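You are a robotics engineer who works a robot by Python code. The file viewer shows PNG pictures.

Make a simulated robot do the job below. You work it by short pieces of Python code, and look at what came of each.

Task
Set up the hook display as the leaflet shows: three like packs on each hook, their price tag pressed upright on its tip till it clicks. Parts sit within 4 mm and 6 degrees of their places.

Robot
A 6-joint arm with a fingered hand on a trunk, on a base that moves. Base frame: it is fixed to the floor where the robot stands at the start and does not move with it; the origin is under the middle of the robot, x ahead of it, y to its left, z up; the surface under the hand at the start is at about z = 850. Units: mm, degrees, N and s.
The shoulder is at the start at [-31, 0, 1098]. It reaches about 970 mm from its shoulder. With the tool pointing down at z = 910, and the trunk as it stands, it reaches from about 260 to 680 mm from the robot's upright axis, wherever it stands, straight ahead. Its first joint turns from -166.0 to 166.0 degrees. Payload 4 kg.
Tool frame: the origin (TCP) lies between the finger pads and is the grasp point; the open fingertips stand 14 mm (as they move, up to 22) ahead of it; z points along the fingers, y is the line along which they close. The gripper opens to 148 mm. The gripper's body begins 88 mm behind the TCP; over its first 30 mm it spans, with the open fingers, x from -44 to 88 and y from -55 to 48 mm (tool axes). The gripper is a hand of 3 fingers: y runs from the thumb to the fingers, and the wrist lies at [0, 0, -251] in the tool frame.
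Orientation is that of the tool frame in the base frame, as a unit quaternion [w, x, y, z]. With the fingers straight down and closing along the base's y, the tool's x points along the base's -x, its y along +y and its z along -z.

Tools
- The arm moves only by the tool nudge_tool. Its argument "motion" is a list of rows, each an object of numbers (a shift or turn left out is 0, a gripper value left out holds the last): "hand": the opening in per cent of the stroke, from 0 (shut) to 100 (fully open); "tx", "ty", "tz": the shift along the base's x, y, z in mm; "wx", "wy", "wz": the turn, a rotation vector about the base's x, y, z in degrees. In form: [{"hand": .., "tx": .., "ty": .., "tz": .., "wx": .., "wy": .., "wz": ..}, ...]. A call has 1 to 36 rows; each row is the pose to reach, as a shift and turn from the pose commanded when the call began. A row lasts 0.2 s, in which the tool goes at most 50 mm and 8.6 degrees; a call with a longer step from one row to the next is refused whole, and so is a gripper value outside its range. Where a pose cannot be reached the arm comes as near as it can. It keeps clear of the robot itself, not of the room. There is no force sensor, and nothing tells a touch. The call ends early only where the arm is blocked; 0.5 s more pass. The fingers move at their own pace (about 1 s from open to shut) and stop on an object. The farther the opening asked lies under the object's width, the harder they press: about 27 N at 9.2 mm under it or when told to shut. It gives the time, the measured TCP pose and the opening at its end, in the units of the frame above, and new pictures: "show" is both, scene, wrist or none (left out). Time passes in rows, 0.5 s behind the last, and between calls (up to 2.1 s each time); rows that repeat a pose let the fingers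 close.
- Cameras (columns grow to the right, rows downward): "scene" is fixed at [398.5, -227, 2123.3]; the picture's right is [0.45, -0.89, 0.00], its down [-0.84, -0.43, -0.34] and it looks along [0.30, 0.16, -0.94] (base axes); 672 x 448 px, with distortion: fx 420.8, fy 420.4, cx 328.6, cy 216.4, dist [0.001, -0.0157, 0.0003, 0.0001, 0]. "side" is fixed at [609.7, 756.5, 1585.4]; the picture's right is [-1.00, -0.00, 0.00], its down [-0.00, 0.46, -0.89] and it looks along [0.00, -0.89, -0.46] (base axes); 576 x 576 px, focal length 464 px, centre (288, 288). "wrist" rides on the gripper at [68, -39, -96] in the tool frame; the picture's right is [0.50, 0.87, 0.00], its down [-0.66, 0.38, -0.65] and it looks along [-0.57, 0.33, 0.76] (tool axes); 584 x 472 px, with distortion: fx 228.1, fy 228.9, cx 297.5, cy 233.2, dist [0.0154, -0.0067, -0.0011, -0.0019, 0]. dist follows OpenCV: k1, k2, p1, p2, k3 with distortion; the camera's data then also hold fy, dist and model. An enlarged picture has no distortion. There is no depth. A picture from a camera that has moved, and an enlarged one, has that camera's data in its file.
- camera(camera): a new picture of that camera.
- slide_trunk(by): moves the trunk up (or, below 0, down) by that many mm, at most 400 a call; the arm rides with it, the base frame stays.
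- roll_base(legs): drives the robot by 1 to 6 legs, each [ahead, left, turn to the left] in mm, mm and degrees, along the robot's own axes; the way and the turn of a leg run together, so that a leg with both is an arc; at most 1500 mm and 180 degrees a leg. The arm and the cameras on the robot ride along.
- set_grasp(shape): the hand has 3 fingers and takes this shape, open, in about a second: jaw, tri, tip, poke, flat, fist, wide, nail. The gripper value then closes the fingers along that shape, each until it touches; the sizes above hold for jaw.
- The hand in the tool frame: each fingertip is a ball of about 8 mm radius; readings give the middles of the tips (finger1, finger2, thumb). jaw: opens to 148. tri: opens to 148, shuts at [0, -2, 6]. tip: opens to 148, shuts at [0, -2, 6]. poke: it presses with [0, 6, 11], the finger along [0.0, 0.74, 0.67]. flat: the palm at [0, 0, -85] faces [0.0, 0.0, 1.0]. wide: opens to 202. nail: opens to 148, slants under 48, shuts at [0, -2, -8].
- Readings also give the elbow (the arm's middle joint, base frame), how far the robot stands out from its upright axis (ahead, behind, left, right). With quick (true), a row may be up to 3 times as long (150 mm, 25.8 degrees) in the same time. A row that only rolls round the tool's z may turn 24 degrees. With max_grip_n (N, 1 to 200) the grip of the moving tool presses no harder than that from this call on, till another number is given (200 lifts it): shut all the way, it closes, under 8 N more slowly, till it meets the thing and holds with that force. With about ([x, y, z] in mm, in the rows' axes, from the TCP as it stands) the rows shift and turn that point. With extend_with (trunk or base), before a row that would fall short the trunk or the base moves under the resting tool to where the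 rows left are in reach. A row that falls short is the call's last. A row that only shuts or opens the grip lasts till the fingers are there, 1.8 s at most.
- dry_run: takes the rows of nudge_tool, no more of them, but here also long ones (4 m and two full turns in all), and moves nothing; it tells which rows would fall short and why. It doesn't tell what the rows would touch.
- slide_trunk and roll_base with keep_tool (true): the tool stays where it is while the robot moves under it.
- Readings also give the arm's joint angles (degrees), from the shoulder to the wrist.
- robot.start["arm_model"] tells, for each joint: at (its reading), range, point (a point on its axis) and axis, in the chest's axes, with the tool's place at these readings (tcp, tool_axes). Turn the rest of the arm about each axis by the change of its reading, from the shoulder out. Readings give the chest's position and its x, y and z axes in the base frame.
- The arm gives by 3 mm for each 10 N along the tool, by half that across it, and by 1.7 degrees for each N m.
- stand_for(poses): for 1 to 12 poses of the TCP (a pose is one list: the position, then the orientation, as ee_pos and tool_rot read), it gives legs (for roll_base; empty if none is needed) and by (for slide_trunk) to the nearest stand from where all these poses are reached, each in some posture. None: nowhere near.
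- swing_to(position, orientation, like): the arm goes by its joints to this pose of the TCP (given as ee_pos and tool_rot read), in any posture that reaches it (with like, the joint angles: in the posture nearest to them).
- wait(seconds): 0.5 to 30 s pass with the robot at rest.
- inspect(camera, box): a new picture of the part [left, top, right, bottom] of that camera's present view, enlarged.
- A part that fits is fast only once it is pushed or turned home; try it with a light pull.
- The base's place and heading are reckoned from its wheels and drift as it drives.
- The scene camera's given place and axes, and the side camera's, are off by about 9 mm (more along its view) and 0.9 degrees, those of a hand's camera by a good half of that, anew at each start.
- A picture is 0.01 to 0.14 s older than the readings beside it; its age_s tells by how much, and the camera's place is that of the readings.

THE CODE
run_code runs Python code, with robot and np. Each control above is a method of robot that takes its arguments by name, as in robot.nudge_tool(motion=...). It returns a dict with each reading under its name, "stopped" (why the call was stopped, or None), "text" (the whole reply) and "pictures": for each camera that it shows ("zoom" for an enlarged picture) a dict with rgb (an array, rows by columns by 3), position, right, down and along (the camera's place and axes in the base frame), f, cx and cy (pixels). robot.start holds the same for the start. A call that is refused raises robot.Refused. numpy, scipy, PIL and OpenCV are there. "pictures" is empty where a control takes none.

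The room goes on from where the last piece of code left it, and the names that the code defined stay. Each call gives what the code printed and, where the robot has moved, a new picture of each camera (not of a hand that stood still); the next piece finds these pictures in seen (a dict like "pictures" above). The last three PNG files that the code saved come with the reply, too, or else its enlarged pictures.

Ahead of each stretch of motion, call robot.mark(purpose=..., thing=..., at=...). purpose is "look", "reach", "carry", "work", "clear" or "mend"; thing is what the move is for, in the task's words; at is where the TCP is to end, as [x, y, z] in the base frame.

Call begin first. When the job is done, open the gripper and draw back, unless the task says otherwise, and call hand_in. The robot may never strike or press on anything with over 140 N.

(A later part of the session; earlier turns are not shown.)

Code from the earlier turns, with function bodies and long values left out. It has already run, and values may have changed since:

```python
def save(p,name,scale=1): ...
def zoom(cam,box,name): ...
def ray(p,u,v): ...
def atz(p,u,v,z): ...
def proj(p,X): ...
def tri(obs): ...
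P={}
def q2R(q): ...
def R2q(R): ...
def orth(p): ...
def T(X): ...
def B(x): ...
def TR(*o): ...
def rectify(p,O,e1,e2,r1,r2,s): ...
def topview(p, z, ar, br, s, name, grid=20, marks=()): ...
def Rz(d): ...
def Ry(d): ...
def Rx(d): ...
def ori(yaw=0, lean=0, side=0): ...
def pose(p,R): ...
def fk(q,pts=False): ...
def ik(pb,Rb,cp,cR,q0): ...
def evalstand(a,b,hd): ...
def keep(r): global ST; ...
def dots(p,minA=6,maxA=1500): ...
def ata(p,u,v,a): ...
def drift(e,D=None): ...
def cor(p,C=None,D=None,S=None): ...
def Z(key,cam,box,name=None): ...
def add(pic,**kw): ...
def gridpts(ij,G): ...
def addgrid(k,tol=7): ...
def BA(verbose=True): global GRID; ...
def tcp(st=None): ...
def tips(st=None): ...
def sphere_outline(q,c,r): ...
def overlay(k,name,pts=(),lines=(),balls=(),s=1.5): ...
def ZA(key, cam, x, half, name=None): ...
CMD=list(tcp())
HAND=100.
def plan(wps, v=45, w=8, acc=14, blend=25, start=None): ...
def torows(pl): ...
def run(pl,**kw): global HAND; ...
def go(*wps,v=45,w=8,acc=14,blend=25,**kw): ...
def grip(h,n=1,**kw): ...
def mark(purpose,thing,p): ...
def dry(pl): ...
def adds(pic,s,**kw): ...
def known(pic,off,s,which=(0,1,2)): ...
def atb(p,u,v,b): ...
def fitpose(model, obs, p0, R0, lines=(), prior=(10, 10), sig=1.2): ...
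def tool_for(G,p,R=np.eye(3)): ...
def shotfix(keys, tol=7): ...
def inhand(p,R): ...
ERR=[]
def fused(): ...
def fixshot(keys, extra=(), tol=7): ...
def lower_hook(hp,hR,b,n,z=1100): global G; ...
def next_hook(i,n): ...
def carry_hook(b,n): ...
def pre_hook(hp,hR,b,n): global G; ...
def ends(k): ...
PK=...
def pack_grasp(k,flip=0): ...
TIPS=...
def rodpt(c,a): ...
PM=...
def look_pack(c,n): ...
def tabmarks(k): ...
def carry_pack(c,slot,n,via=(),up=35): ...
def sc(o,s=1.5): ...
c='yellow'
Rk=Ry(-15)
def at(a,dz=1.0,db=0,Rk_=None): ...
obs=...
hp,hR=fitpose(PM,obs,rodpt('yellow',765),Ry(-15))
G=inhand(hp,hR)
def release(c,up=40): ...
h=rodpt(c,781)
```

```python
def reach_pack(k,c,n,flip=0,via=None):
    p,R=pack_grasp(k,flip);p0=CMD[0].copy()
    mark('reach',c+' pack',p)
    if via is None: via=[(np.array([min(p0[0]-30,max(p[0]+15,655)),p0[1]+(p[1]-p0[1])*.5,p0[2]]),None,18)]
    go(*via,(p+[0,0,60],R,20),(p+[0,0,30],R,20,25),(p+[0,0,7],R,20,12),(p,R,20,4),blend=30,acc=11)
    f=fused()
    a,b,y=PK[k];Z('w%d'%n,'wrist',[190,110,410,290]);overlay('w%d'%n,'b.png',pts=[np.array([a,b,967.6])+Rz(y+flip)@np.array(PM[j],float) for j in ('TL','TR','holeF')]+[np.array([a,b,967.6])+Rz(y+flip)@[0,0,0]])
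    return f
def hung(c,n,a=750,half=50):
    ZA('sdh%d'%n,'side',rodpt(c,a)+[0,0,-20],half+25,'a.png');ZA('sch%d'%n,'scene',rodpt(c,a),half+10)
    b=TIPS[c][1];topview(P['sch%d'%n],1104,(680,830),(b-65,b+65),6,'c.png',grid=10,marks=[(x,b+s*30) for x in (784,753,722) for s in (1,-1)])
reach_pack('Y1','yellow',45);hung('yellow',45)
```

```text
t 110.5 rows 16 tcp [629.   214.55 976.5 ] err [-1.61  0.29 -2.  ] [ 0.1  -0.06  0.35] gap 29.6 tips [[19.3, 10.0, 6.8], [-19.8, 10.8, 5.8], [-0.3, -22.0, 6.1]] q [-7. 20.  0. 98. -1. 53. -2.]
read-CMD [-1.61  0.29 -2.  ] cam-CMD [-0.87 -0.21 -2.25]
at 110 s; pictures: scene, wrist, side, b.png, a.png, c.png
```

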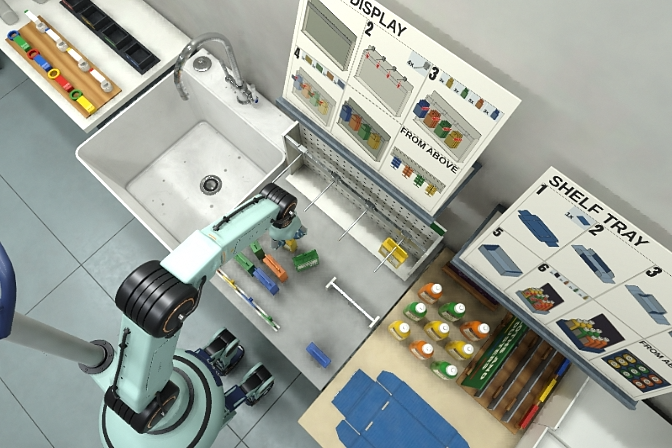

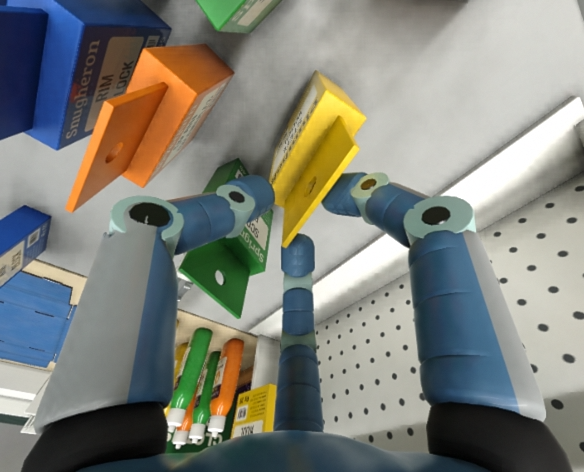

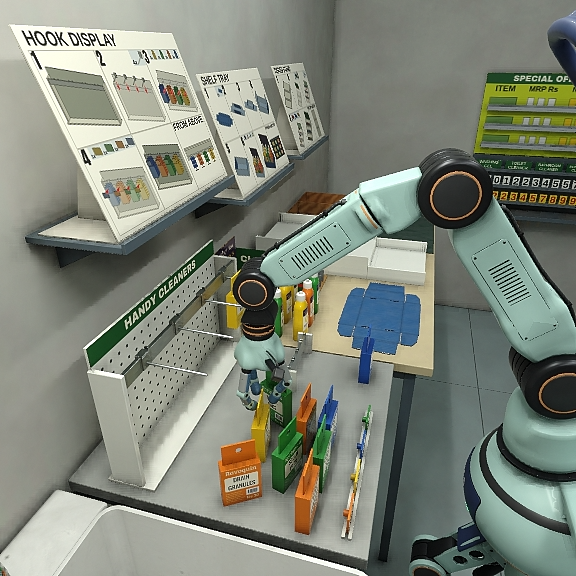

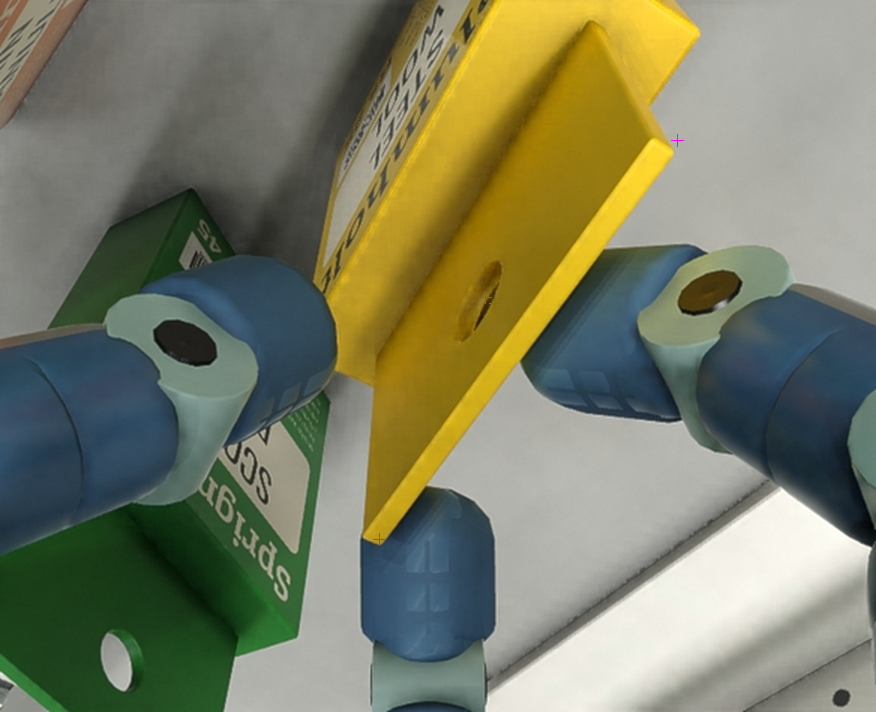

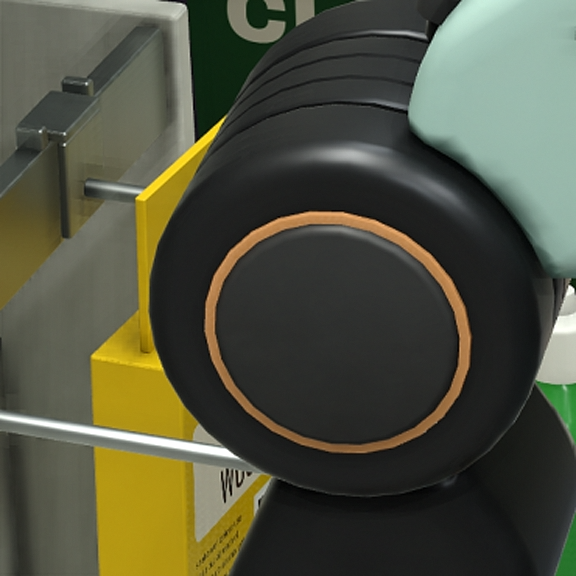

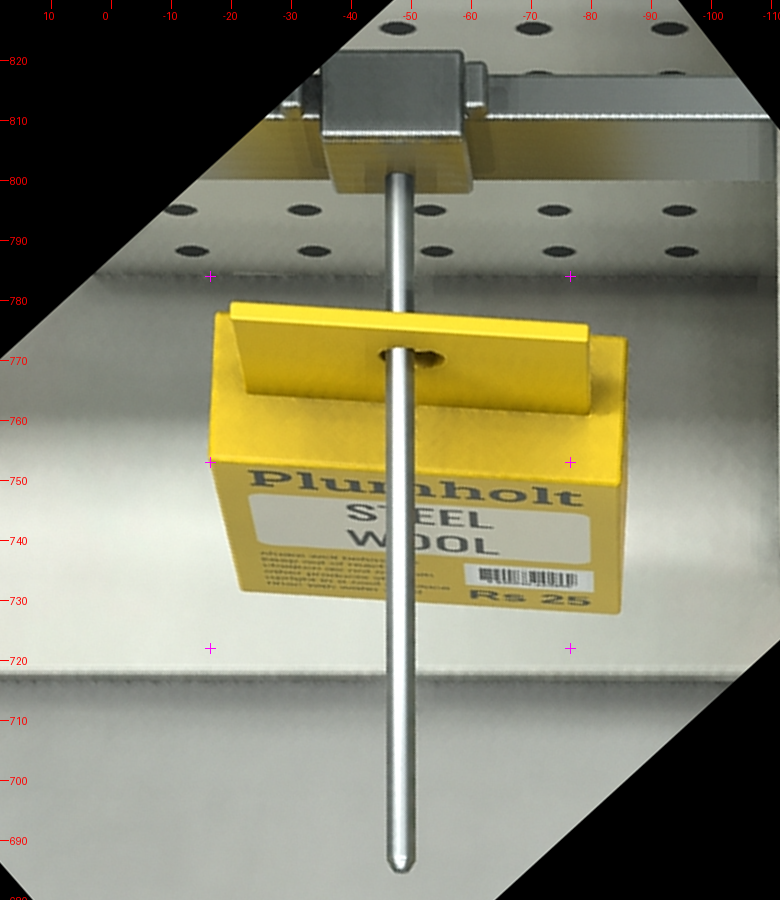

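```python
def take_pack(k,c,n,f,flip=0,ztrue=978.3):
    global G
    p,R=CMD[0].copy(),CMD[1].copy();a,b,y=PK[k]
    want,_=pack_grasp(k,flip);d=want-f;d[2]=ztrue-f[2];d=np.where(np.abs(d)>1.0,d*.75,0);print('trim',d)
    if np.any(d): run([(p+d,R,HAND)])
    grip(0,n=3,max_grip_n=20)
    G=inhand(np.array([a,b,968.3])-(f-p)+Rz(y+flip)@[.3,0,0],Rz(y+flip+1.5));print('G',G[0])
    mark('carry',c+' pack',rodpt(c,750)+[0,-17,10])
ZG=979.5
f=(tcp()[0]+CMD[0]+ERR[-1][3:])/2
take_pack('Y1','yellow',46,f)
carry_pack('yellow',1,46,via=[(np.array([650,140,1140.]),None,0)],up=150)
```

```text
trim [0.93 0.   1.44]
t 111.2 rows 1 tcp [632.21 214.19 978.4 ] err [ 0.68 -0.07 -1.54] [ 0.04 -0.16  0.35] gap 29.6 tips [[19.3, 10.0, 6.8], [-19.8, 10.8, 5.8], [-0.3, -22.0, 6.1]] q [-7. 20.  0. 98. -1. 53. -2.]
t 112.8 rows 3 tcp [631.58 214.22 978.2 ] err [ 0.05 -0.03 -1.74] [ 0.1  -0.06  0.35] gap 2.6 tips [[4.5, 3.7, 5.3], [-6.4, 4.3, 4.7], [0.7, -9.6, 5.8]] q [-7. 20.  0. 98. -1. 53. -2.]
G [17.41 -2.4   9.52]
t 117.5 rows 22 tcp [ 677.37  -64.67 1099.2 ] err [-1.41 -0.71 -0.57] [-0.24  0.19  0.27] gap 1.9 tips [[4.5, 3.7, 5.3], [-6.4, 4.3, 4.7], [0.3, -9.0, 5.3]] q [ 24.  24.   0.  73.   7.  70. -25.]
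read-CMD [-1.41 -0.71 -0.57] cam-CMD [ 0.25 -2.34 -0.56]
at 118 s; pictures: scene, wrist, side, a.png, b.png, c.png
```

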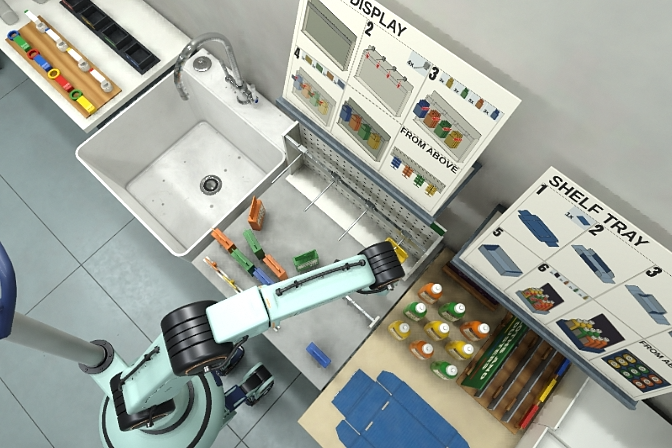

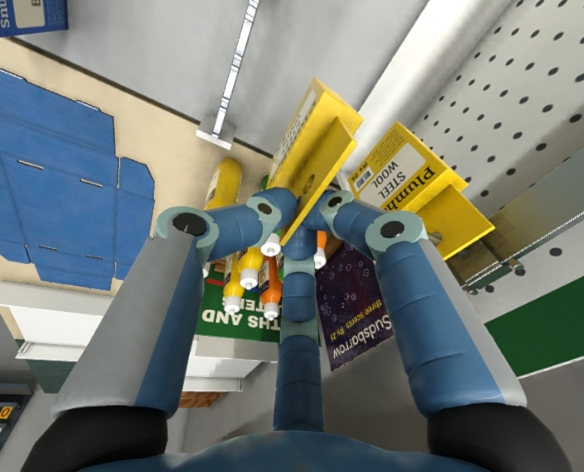

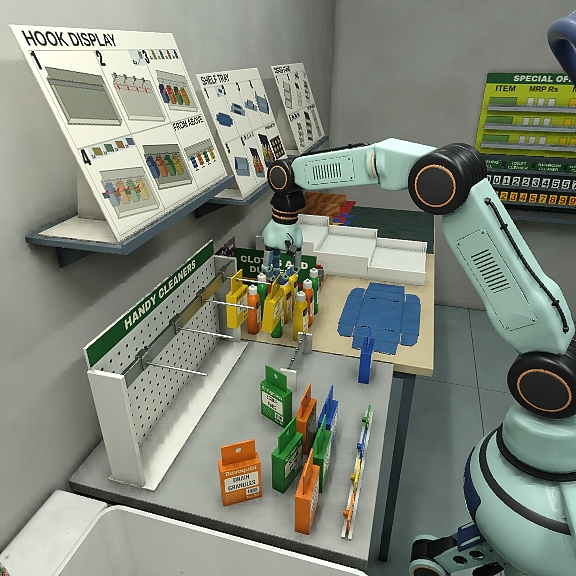

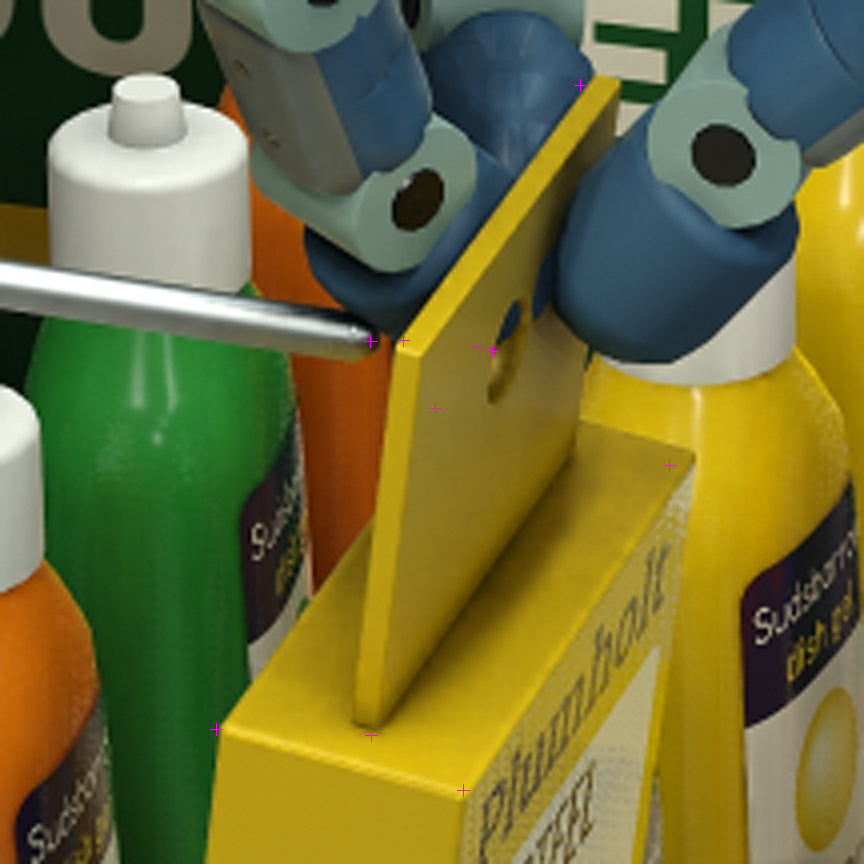

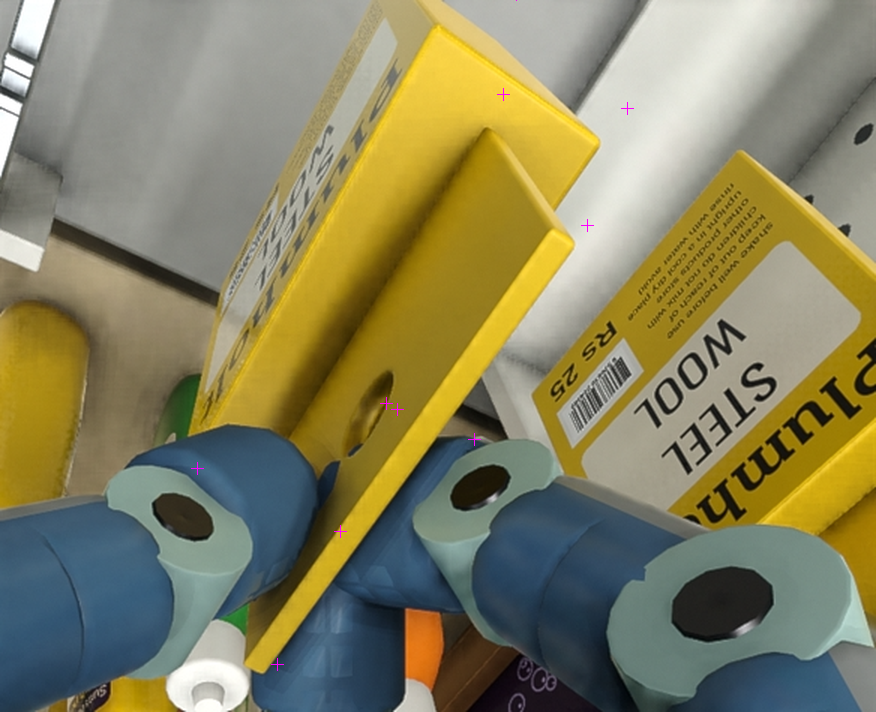

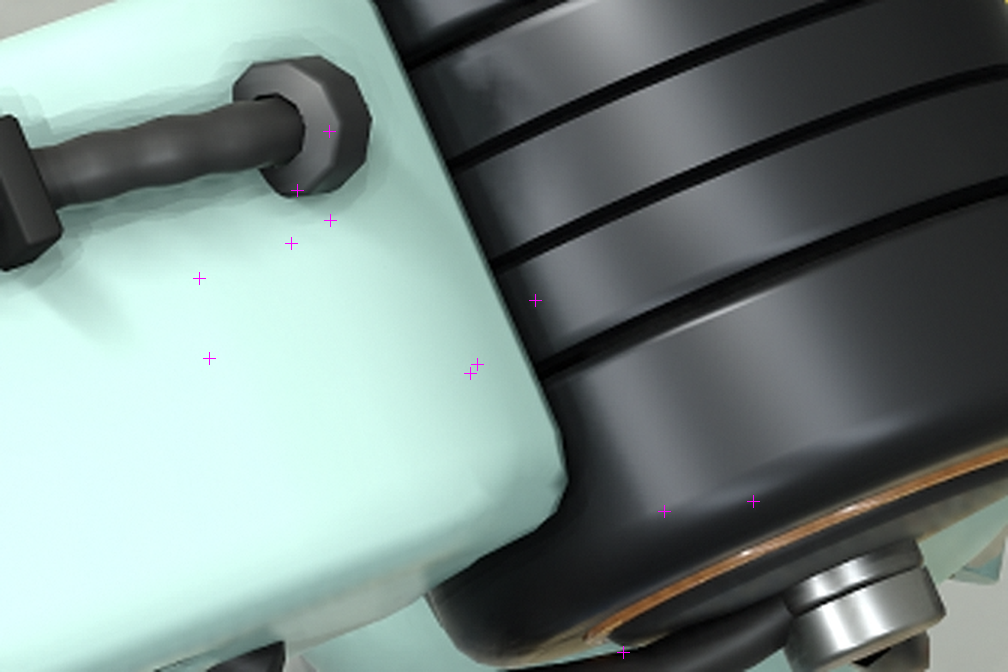

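```python
def fit_pack(n,sd,w,scn=None):
    Z('w%db'%n,'wrist',[350,0,584,200])
    try: fixshot(['w%db'%n])
    except Exception as e: print('noshot',e)
    o={}
    for pic,D in (('sd%d'%n,sd),('w%d'%n,w),('sc%d'%n,scn or {})):
        for k,(u,v) in D.items(): o.setdefault(k,[]).append((pic,u,v))
    h=CMD[0]+CMD[1]@G[0]
    hp,hR=fitpose(PM,sc(o),h,CMD[1]@G[1]);print('expected',h,'tcp-hole',CMD[0]-hp);return hp,hR
hp,hR=fit_pack(46,dict(TL=(409,348),TR=(608,80),holeF=(507,351),BFL=(467,798),BBL=(223,727),BFR=(692,457),tabFL=(381,727)),dict(TL=(566,238),TR=(256,668),holeF=(370,413),BFL=(438,26),BBL=(598,144),tabFL=(485,129)))
ZA('sd46p','side',[770,-46.5,1060],70,'a.png');Z('w46p','wrist',[340,100,520,290],'b.png');None
```

```text
w46b 36 [-2.11 -0.18]
shot [-0.29 -0.26 -2.33 -0.1  -0.02 -0.04] rms 0.48845113355562947
fit [ 676.7   -48.16 1089.43] rot [-2.11 -7.81 -1.96] rms 1.8390420607662947 sd [0.11 0.16 0.15 0.29 0.3  0.22]
expected [ 678.    -46.5  1090.08] tcp-hole [  2.07 -15.81  10.34]
at 118 s; pictures: a.png, b.png
```

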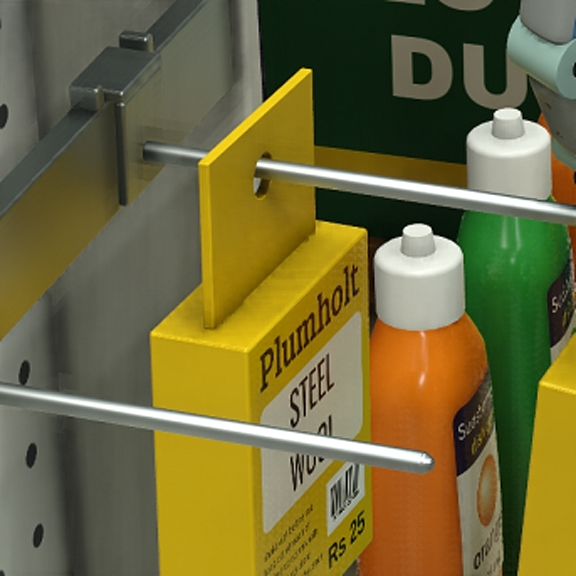

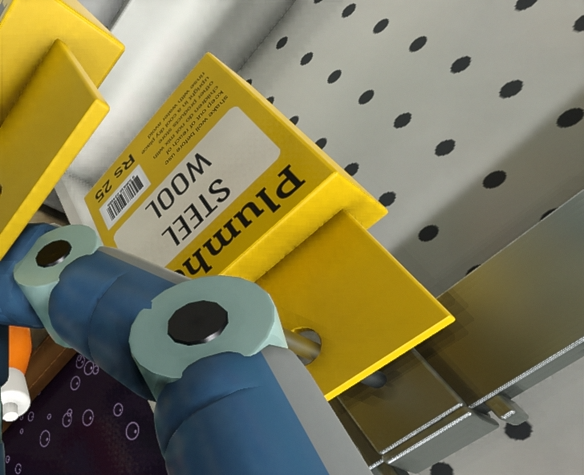

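```python
o=dict(TL=[('sd46p',205,163),('w46p',453,320)],TR=[('sd46p',306,70)],holeF=[('sd46p',261,176),('w46p',306,346)],BFL=[('sd46p',249,350),('w46p',336,173)],BBL=[('sd46p',151,333),('w46p',387,212)],BFR=[('sd46p',367,229)],tabFL=[('sd46p',214,328),('w46p',343,209)],LFL=[('w46p',208,53)])
fitpose(PM,o,rodpt('yellow',777),np.eye(3))
G=inhand(hp,hR);c='yellow';Rk=Ry(-7)
go(at(683,1,-.4)+(0,4),at(700,1,-.4)+(0,6),at(742,1,-.4)+(0,14),at(758.5,.8,-.4)+(0,5),blend=3,acc=6)
h=rodpt(c,765)
ZA('sd47','side',h+[0,0,-45],85,'a.png');Z('w47','wrist',[235,65,475,280],'b.png');Z('sc47','scene',[350,170,460,280],'c.png');None
```

```text
fit [ 777.36  -49.52 1088.31] rot [ 1.65 -0.93 -2.77] rms 1.8028572498950022 sd [0.2  0.23 0.21 0.23 0.33 0.31]
t 120.4 rows 13 tcp [ 760.35  -62.34 1098.3 ] err [-0.94  0.63 -2.9 ] [-0.29 -0.05  0.18] gap 1.8 tips [[4.5, 3.7, 5.3], [-6.4, 4.3, 4.7], [0.3, -9.0, 5.3]] q [ 22.  41.   0.  41.   8.  85. -22.]
at 120 s; pictures: scene, wrist, side, a.png, b.png, c.png
```

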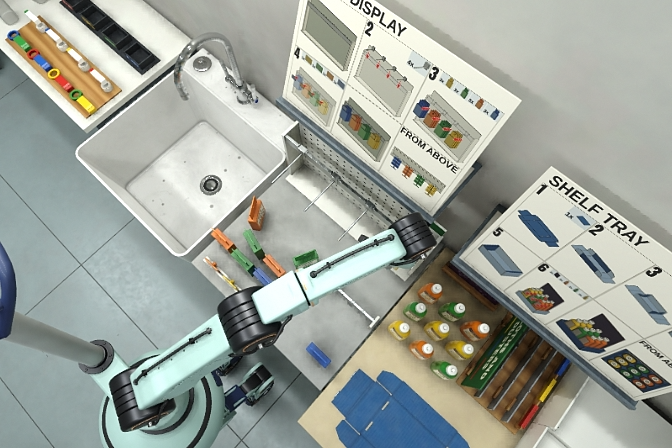

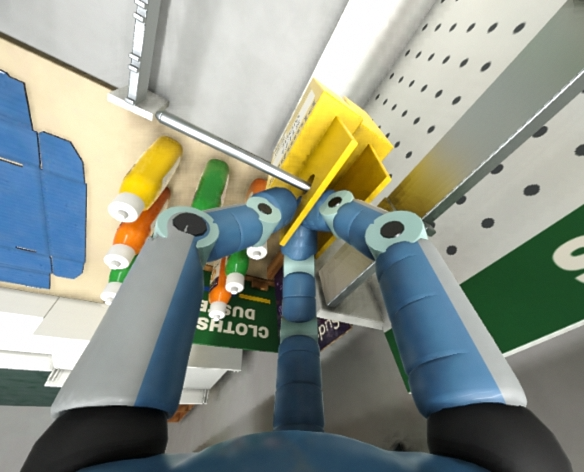

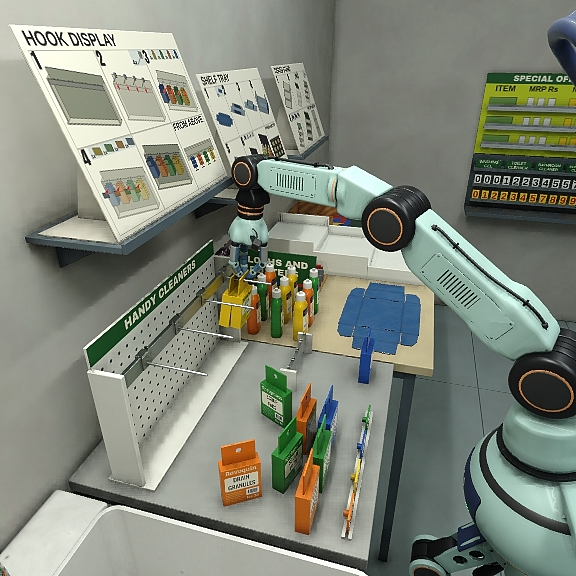

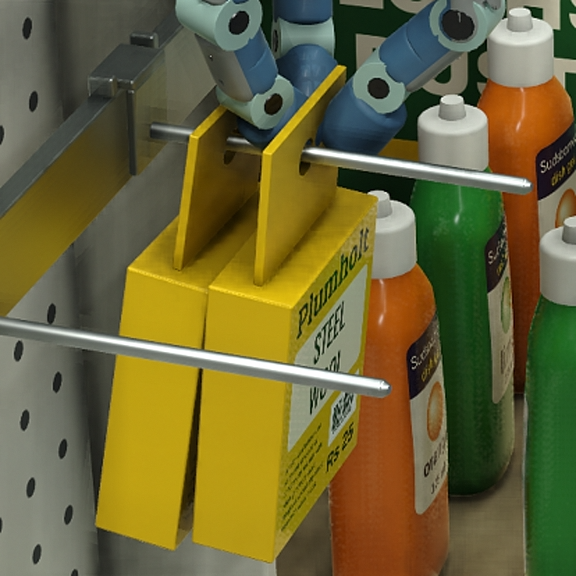

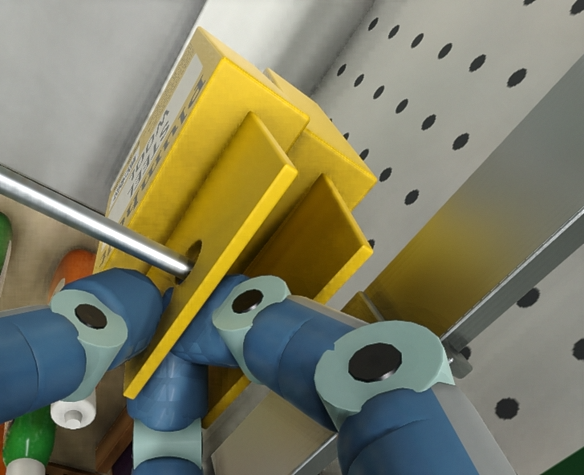

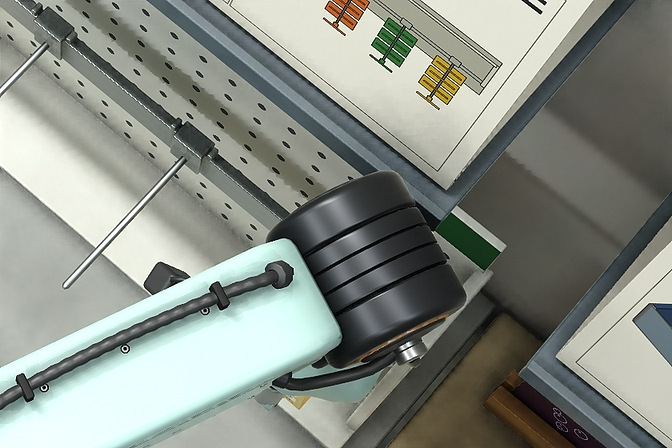

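```python
Z('w47b','wrist',[350,0,584,200]);fixshot(['w47b'])
PM.update(LFL=(-12.7,35.7,-118),LBL=(12.7,35.7,-118))
o=dict(TL=[('sd47',193,135),('w47',368,249)],BFL=[('sd47',208,289)],BBL=[('sd47',128,267),('w47',377,181)],tabFL=[('sd47',181,269),('w47',324,173)],LFL=[('sd47',175,548)],LBL=[('sd47',97,526)])
p1,R1=fitpose(PM,o,rodpt('yellow',782),Ry(-11));print('contact',p1+R1@[0,0,5.6])
o=dict(TL=[('sd47',268,151),('w47',292,170)],TR=[('sd47',343,68),('w47',131,397)],holeF=[('sd47',307,157),('w47',190,260)],BFL=[('sd47',295,305),('w47',224,54)],BBL=[('sd47',209,288),('w47',309,117)],BFR=[('sd47',377,198)],tabFL=[('sd47',262,285),('w47',250,111)],LFL=[('sd47',274,562),('w47',198,26)],LBL=[('sd47',193,541)])
p2,R2=fitpose(PM,o,rodpt('yellow',758),Ry(-7))
print('wrist',CMD[0]+CMD[1]@[0,0,-251])
```

```text
w47b 30 [ 0.24 -3.51]
shot [ 0.34  1.66 -1.13 -0.06 -0.05 -0.14] rms 0.7077313998086506
fit [ 783.54  -49.94 1089.51] rot [ 1.78 -9.76  0.65] rms 1.2880062953435927 sd [0.74 0.27 0.33 0.43 0.24 1.29]
contact [ 782.59  -50.12 1095.02]
fit [ 757.97  -45.74 1090.65] rot [-0.42 -6.98 -0.1 ] rms 1.6767208366031734 sd [0.2  0.22 0.32 0.25 0.18 0.29]
wrist [ 734.41  -72.65 1350.57]
at 120 s; pictures: 365_zoom.png
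```

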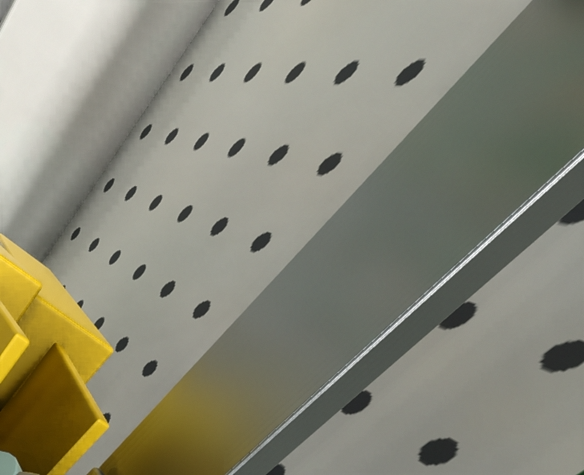

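```python
G=inhand(p2,R2);Rk=Ry(-8);LEAN=[15.,9.,3.]
go(at(755.5,.8,0)+(0,3),acc=4)
def release(c,up=36):
    p,R=CMD[0].copy(),CMD[1].copy()
    mark('clear',c+' pack',p+[-5,-7,up])
    run([(p+[0,-.3,1.2],R,0.),(p+[0,-1.5,3.5],R,10.),(p+[0,-4,8],R,10.),(p+[-.5,-6,15],R,10.),(p+[-2,-7,26],R,10.),(p+[-5,-7,up],R,12.)])
release('yellow')
h=rodpt(c,765)
ZA('sd48','side',h+[0,0,-45],85,'a.png');Z('w48','wrist',[180,60,470,290],'b.png');None
```

```text
t 121.1 rows 2 tcp [ 758.7   -63.11 1100.8 ] err [ 0.03  0.69 -1.07] [-0.31 -0.04 -0.04] gap 1.8 tips [[4.5, 3.7, 5.3], [-6.4, 4.3, 4.7], [0.3, -9.0, 5.3]] q [ 22.  40.   0.  44.   8.  83. -23.]
t 122.9 rows 6 tcp [ 753.02  -70.7  1137.8 ] err [-0.65  0.1  -0.07] [-0.29 -0.2  -0.04] gap 16.9 tips [[13.5, 8.9, 6.0], [-14.6, 7.6, 6.6], [-0.5, -17.8, 5.8]] q [ 23.  41.   0.  36.   8.  90. -23.]
at 125 s; pictures: scene, wrist, side, a.png, b.png
```

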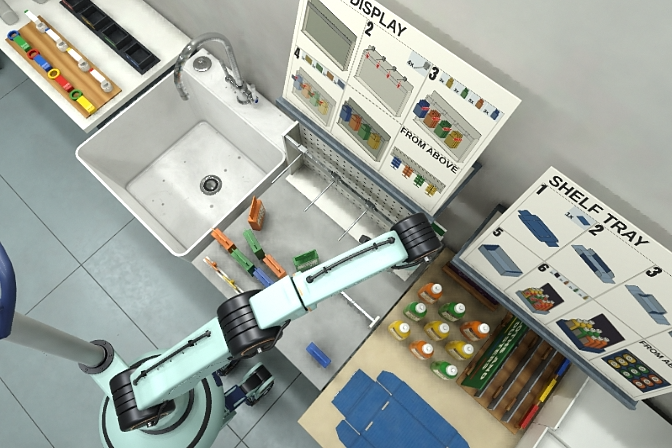

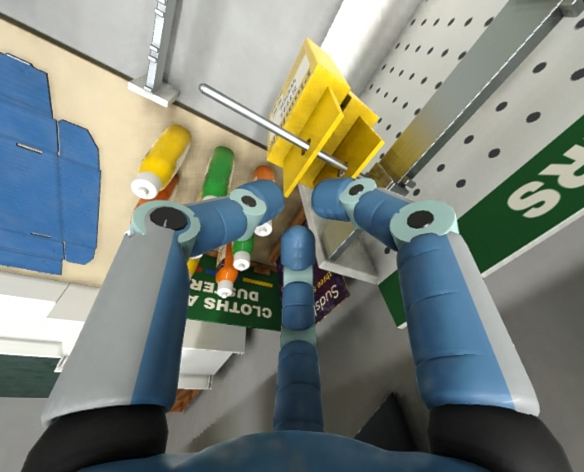

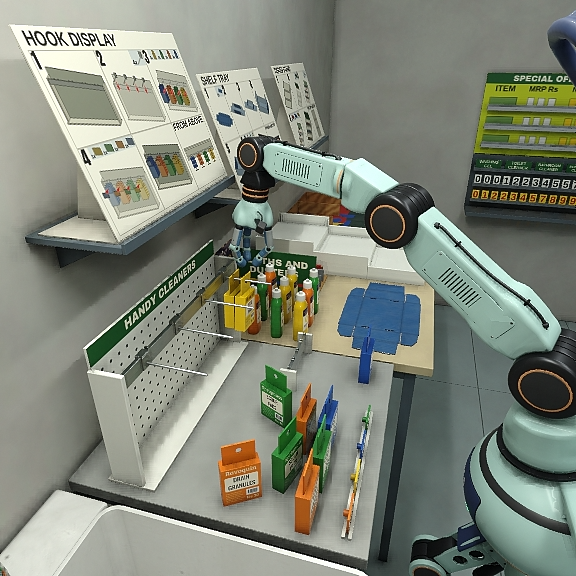

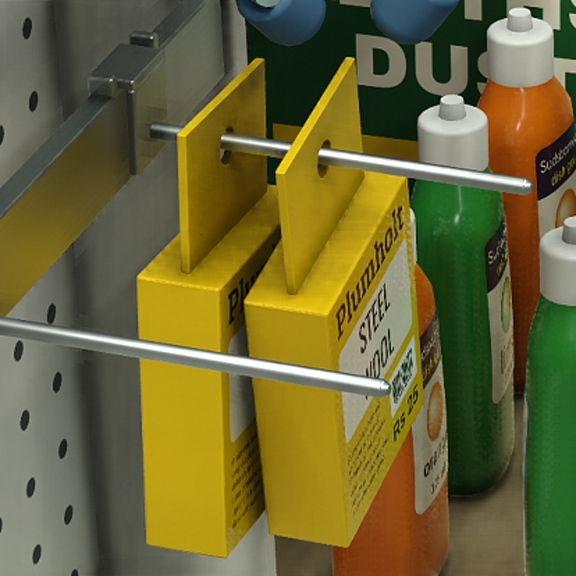

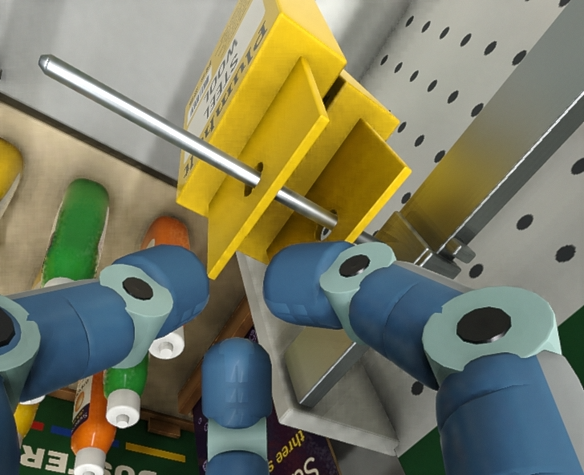

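```python
f=reach_pack('G1','green',49);hung('yellow',49)
```

```text
t 128.8 rows 19 tcp [640.07 131.49 978.1 ] err [ 0.14  0.02 -1.4 ] [-0.11  0.01  0.1 ] gap 28.0 tips [[19.4, 11.1, 6.3], [-19.9, 11.1, 5.7], [-0.4, -22.1, 5.4]] q [  3.  21.   0.  96.   0.  54. -67.]
read-CMD [ 0.14  0.02 -1.4 ] cam-CMD [-1.11  0.55  0.37]
at 129 s; pictures: scene, wrist, side, b.png, a.png, c.png
```

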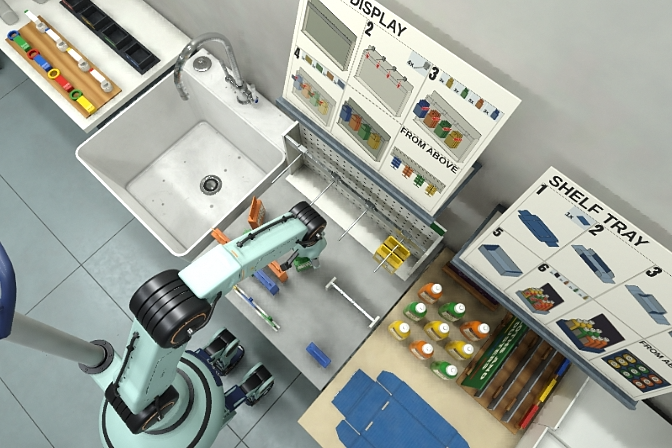

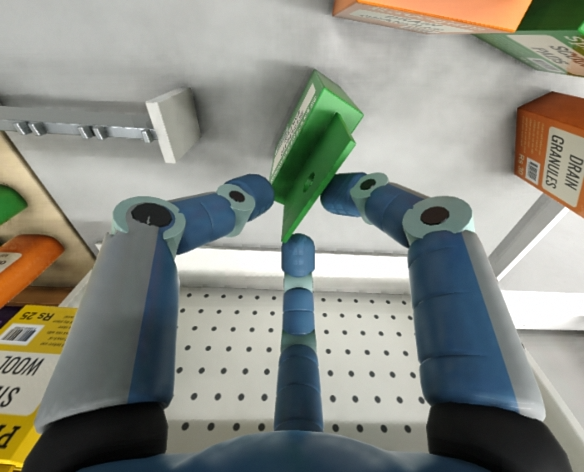

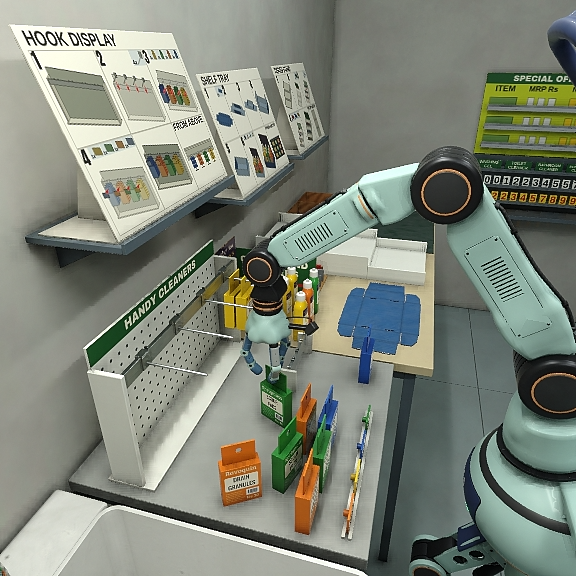

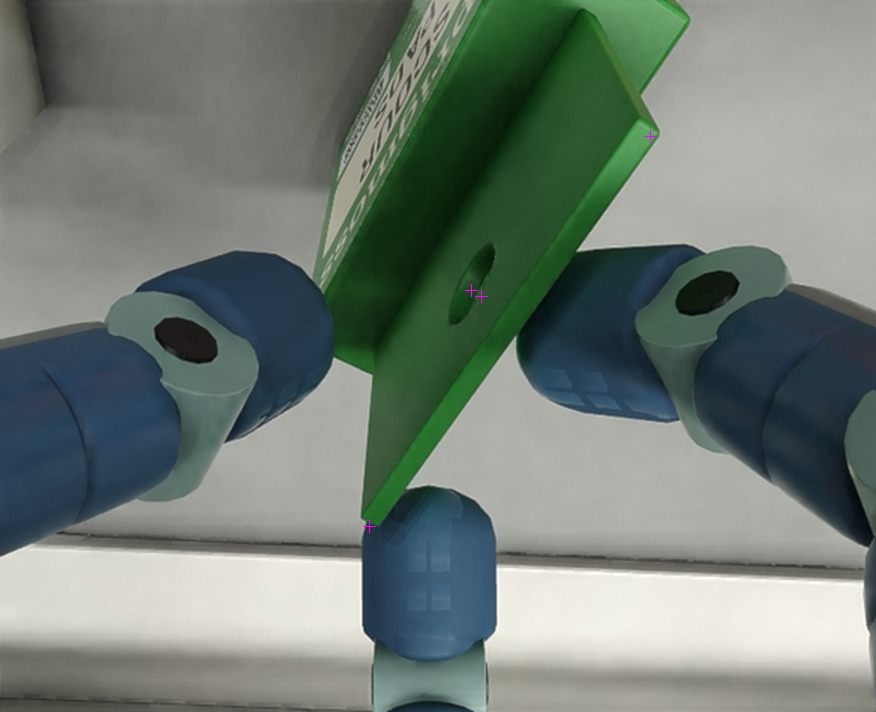

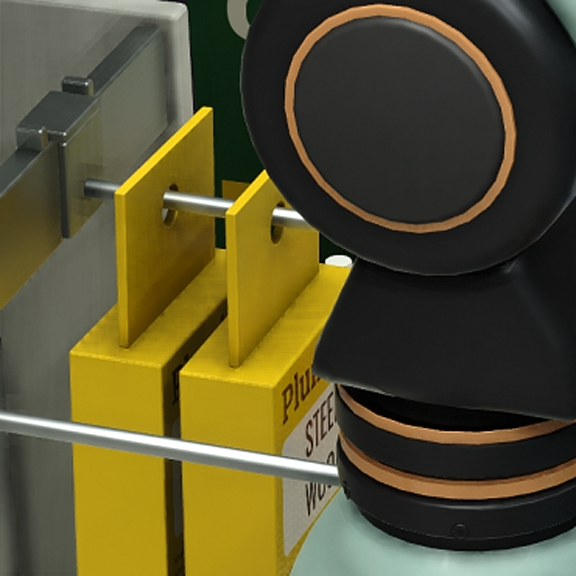

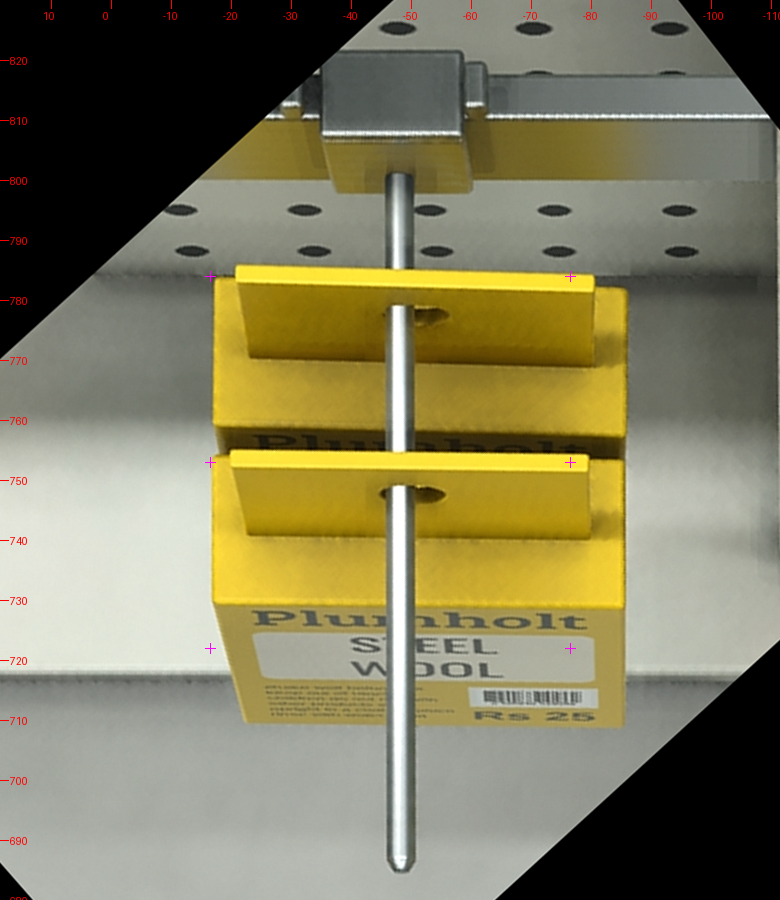

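```python
take_pack('G1','green',50,f)
p=CMD[0].copy();Rk=Ry(-LEAN[0]);pt,Rt=tool_for(G,rodpt('green',678)+[0,0,1.0],Rk)
def carry_pack2(c,slot,n,wps):
    Rk=Ry(-LEAN[slot]);pt,Rt=tool_for(G,rodpt(c,678)+[0,0,1.0],Rk)
    go(*wps(pt,Rt),(pt+[-6,0,0],Rt,0,10),(pt,Rt,0,4),v=35,w=7,acc=8,blend=30)
    fused();look_pack(c,n)
carry_pack2('green',0,50,lambda pt,Rt:[(p+[0,0,25],None,0,20),(p+[-5,-25,90],ori(-60),0),(pt+[-30,0,3],Rt,0)])
```

```text
trim [0. 0. 0.]
t 130.6 rows 3 tcp [639.97 131.46 977.8 ] err [ 0.04 -0.   -1.7 ] [-0.11  0.01  0.1 ] gap 0.0 tips [[5.3, 5.3, 5.1], [-6.1, 4.7, 5.3], [-0.2, -8.0, 6.0]] q [  3.  21.   0.  96.   0.  54. -67.]
G [16.94 -2.74 10.69]
t 134.7 rows 18 tcp [ 675.66   56.15 1100.4 ] err [-1.79 -0.24 -0.27] [-0.19  0.09  0.39] gap 0.0 tips [[5.0, 3.7, 5.5], [-5.9, 3.9, 4.3], [0.2, -8.4, 6.5]] q [ 12.  12.   0.  91.   6.  54. -14.]
read-CMD [-1.79 -0.24 -0.27] cam-CMD [-1.01 -1.32 -0.38]
at 135 s; pictures: scene, wrist, side, a.png, b.png, c.png
```

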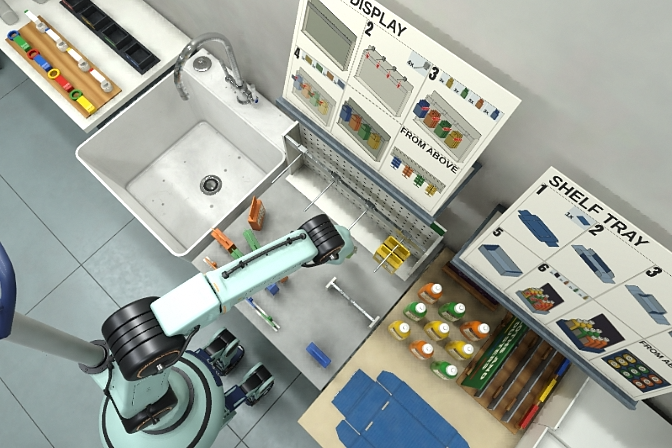

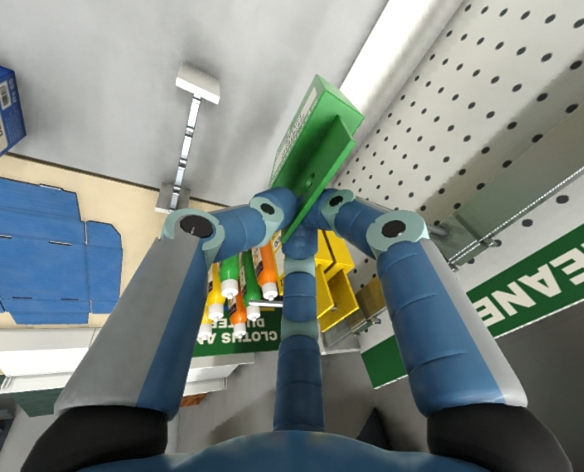

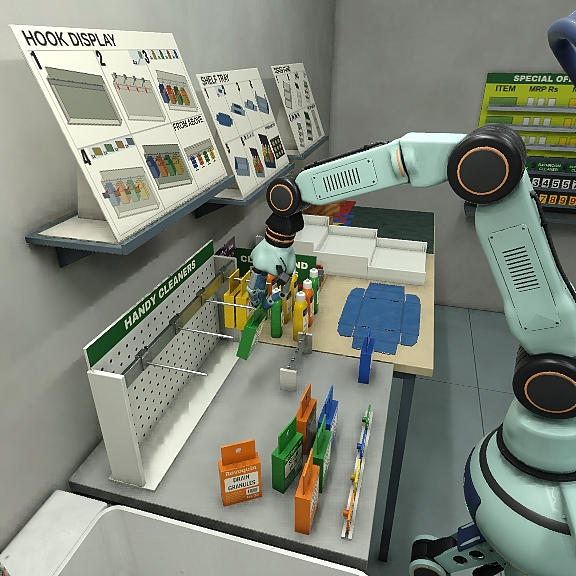

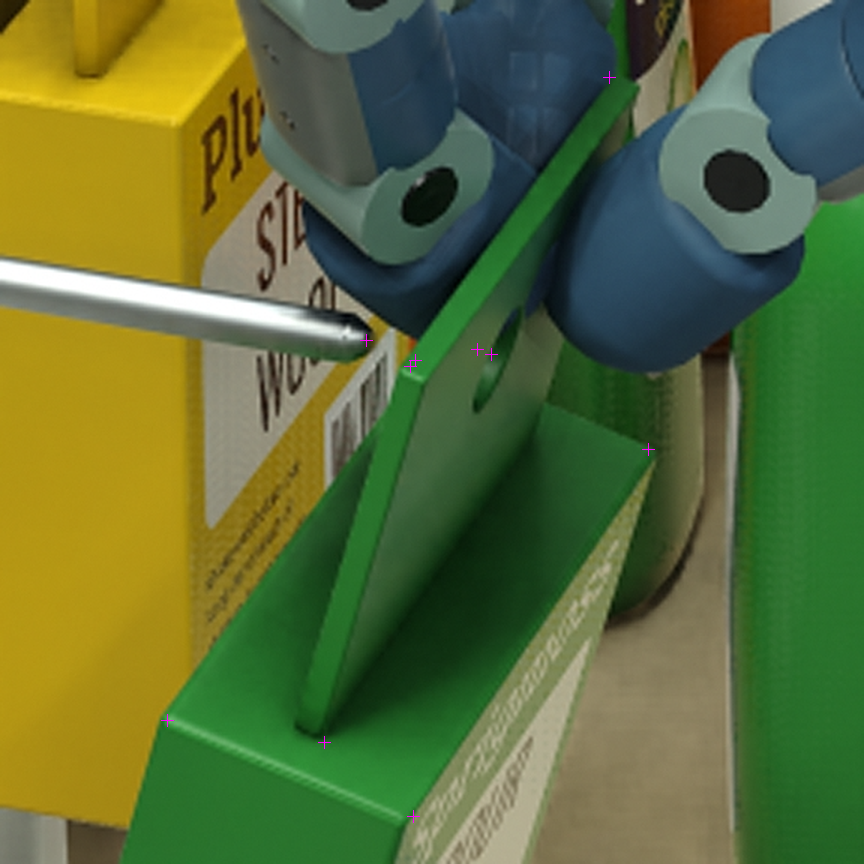

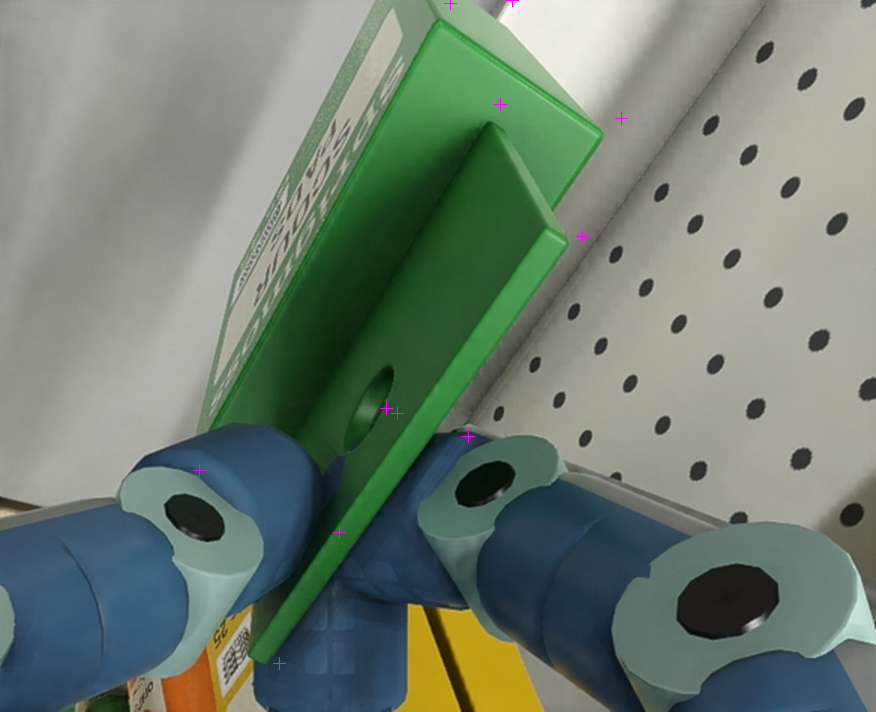

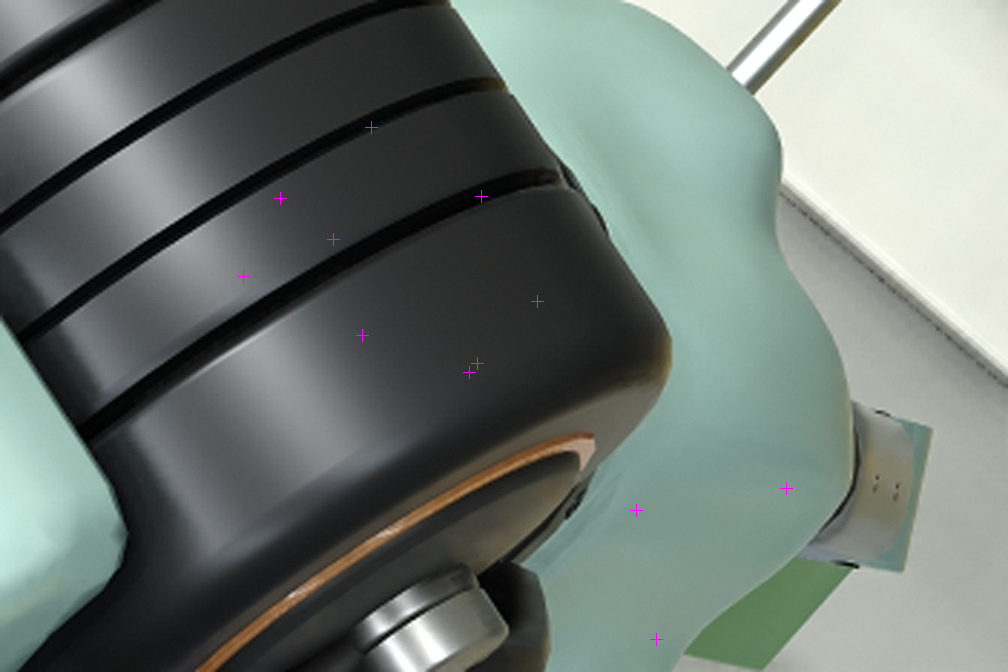

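```python
hp,hR=fit_pack(50,dict(TL=(412,373),TR=(626,83),holeF=(497,361),BFL=(404,826),BBL=(166,721),BFR=(654,456),tabFL=(322,736)),dict(TL=(559,235),TR=(260,661),holeF=(369,408),BFL=(439,18),BBL=(602,134),tabFL=(490,122)))
def thread(cc,slot,a_end,hp,hR,db=-.2):
    global G,c,Rk
    c=cc;G=inhand(hp,hR);Rk=Ry(-LEAN[slot])
    assert np.linalg.norm((hp-rodpt(c,678))[1:])<5
    wp=[at(683,1,db)+(0,4),at(700,1,db)+(0,6)]
    if a_end>735: wp.append(at(a_end-14,1,db)+(0,14))
    go(*wp,at(a_end,1,db)+(0,6),blend=3,acc=6)
    print('wrist',CMD[0]+CMD[1]@[0,0,-251])
thread('green',0,779,hp,hR)
ZA('sd51','side',rodpt(c,775)+[0,0,-10],50,'a.png');Z('w51','wrist',[235,65,475,280],'b.png');None
```

```text
w50b 65 [-2.36 -1.72]
shot [ 0.97  0.06 -2.6  -0.11 -0.01 -0.11] rms 0.2878703780093788
fit [ 677.19   73.64 1089.31] rot [ -0.59 -16.22  -1.22] rms 1.8084094229837673 sd [0.12 0.16 0.15 0.27 0.27 0.19]
expected [ 678.     73.4  1089.75] tcp-hole [  0.27 -17.24  11.36]
t 137.8 rows 13 tcp [ 778.5    55.37 1102.8 ] err [-1.39 -0.52 -0.4 ] [-0.16 -0.    0.26] gap 0.0 tips [[5.0, 3.7, 5.5], [-5.9, 3.9, 4.3], [0.2, -8.4, 6.5]] q [ 10.  30.   0.  62.   5.  66. -12.]
wrist [ 720.15   52.71 1346.96]
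at 138 s; pictures: scene, wrist, side, a.png, b.png
```

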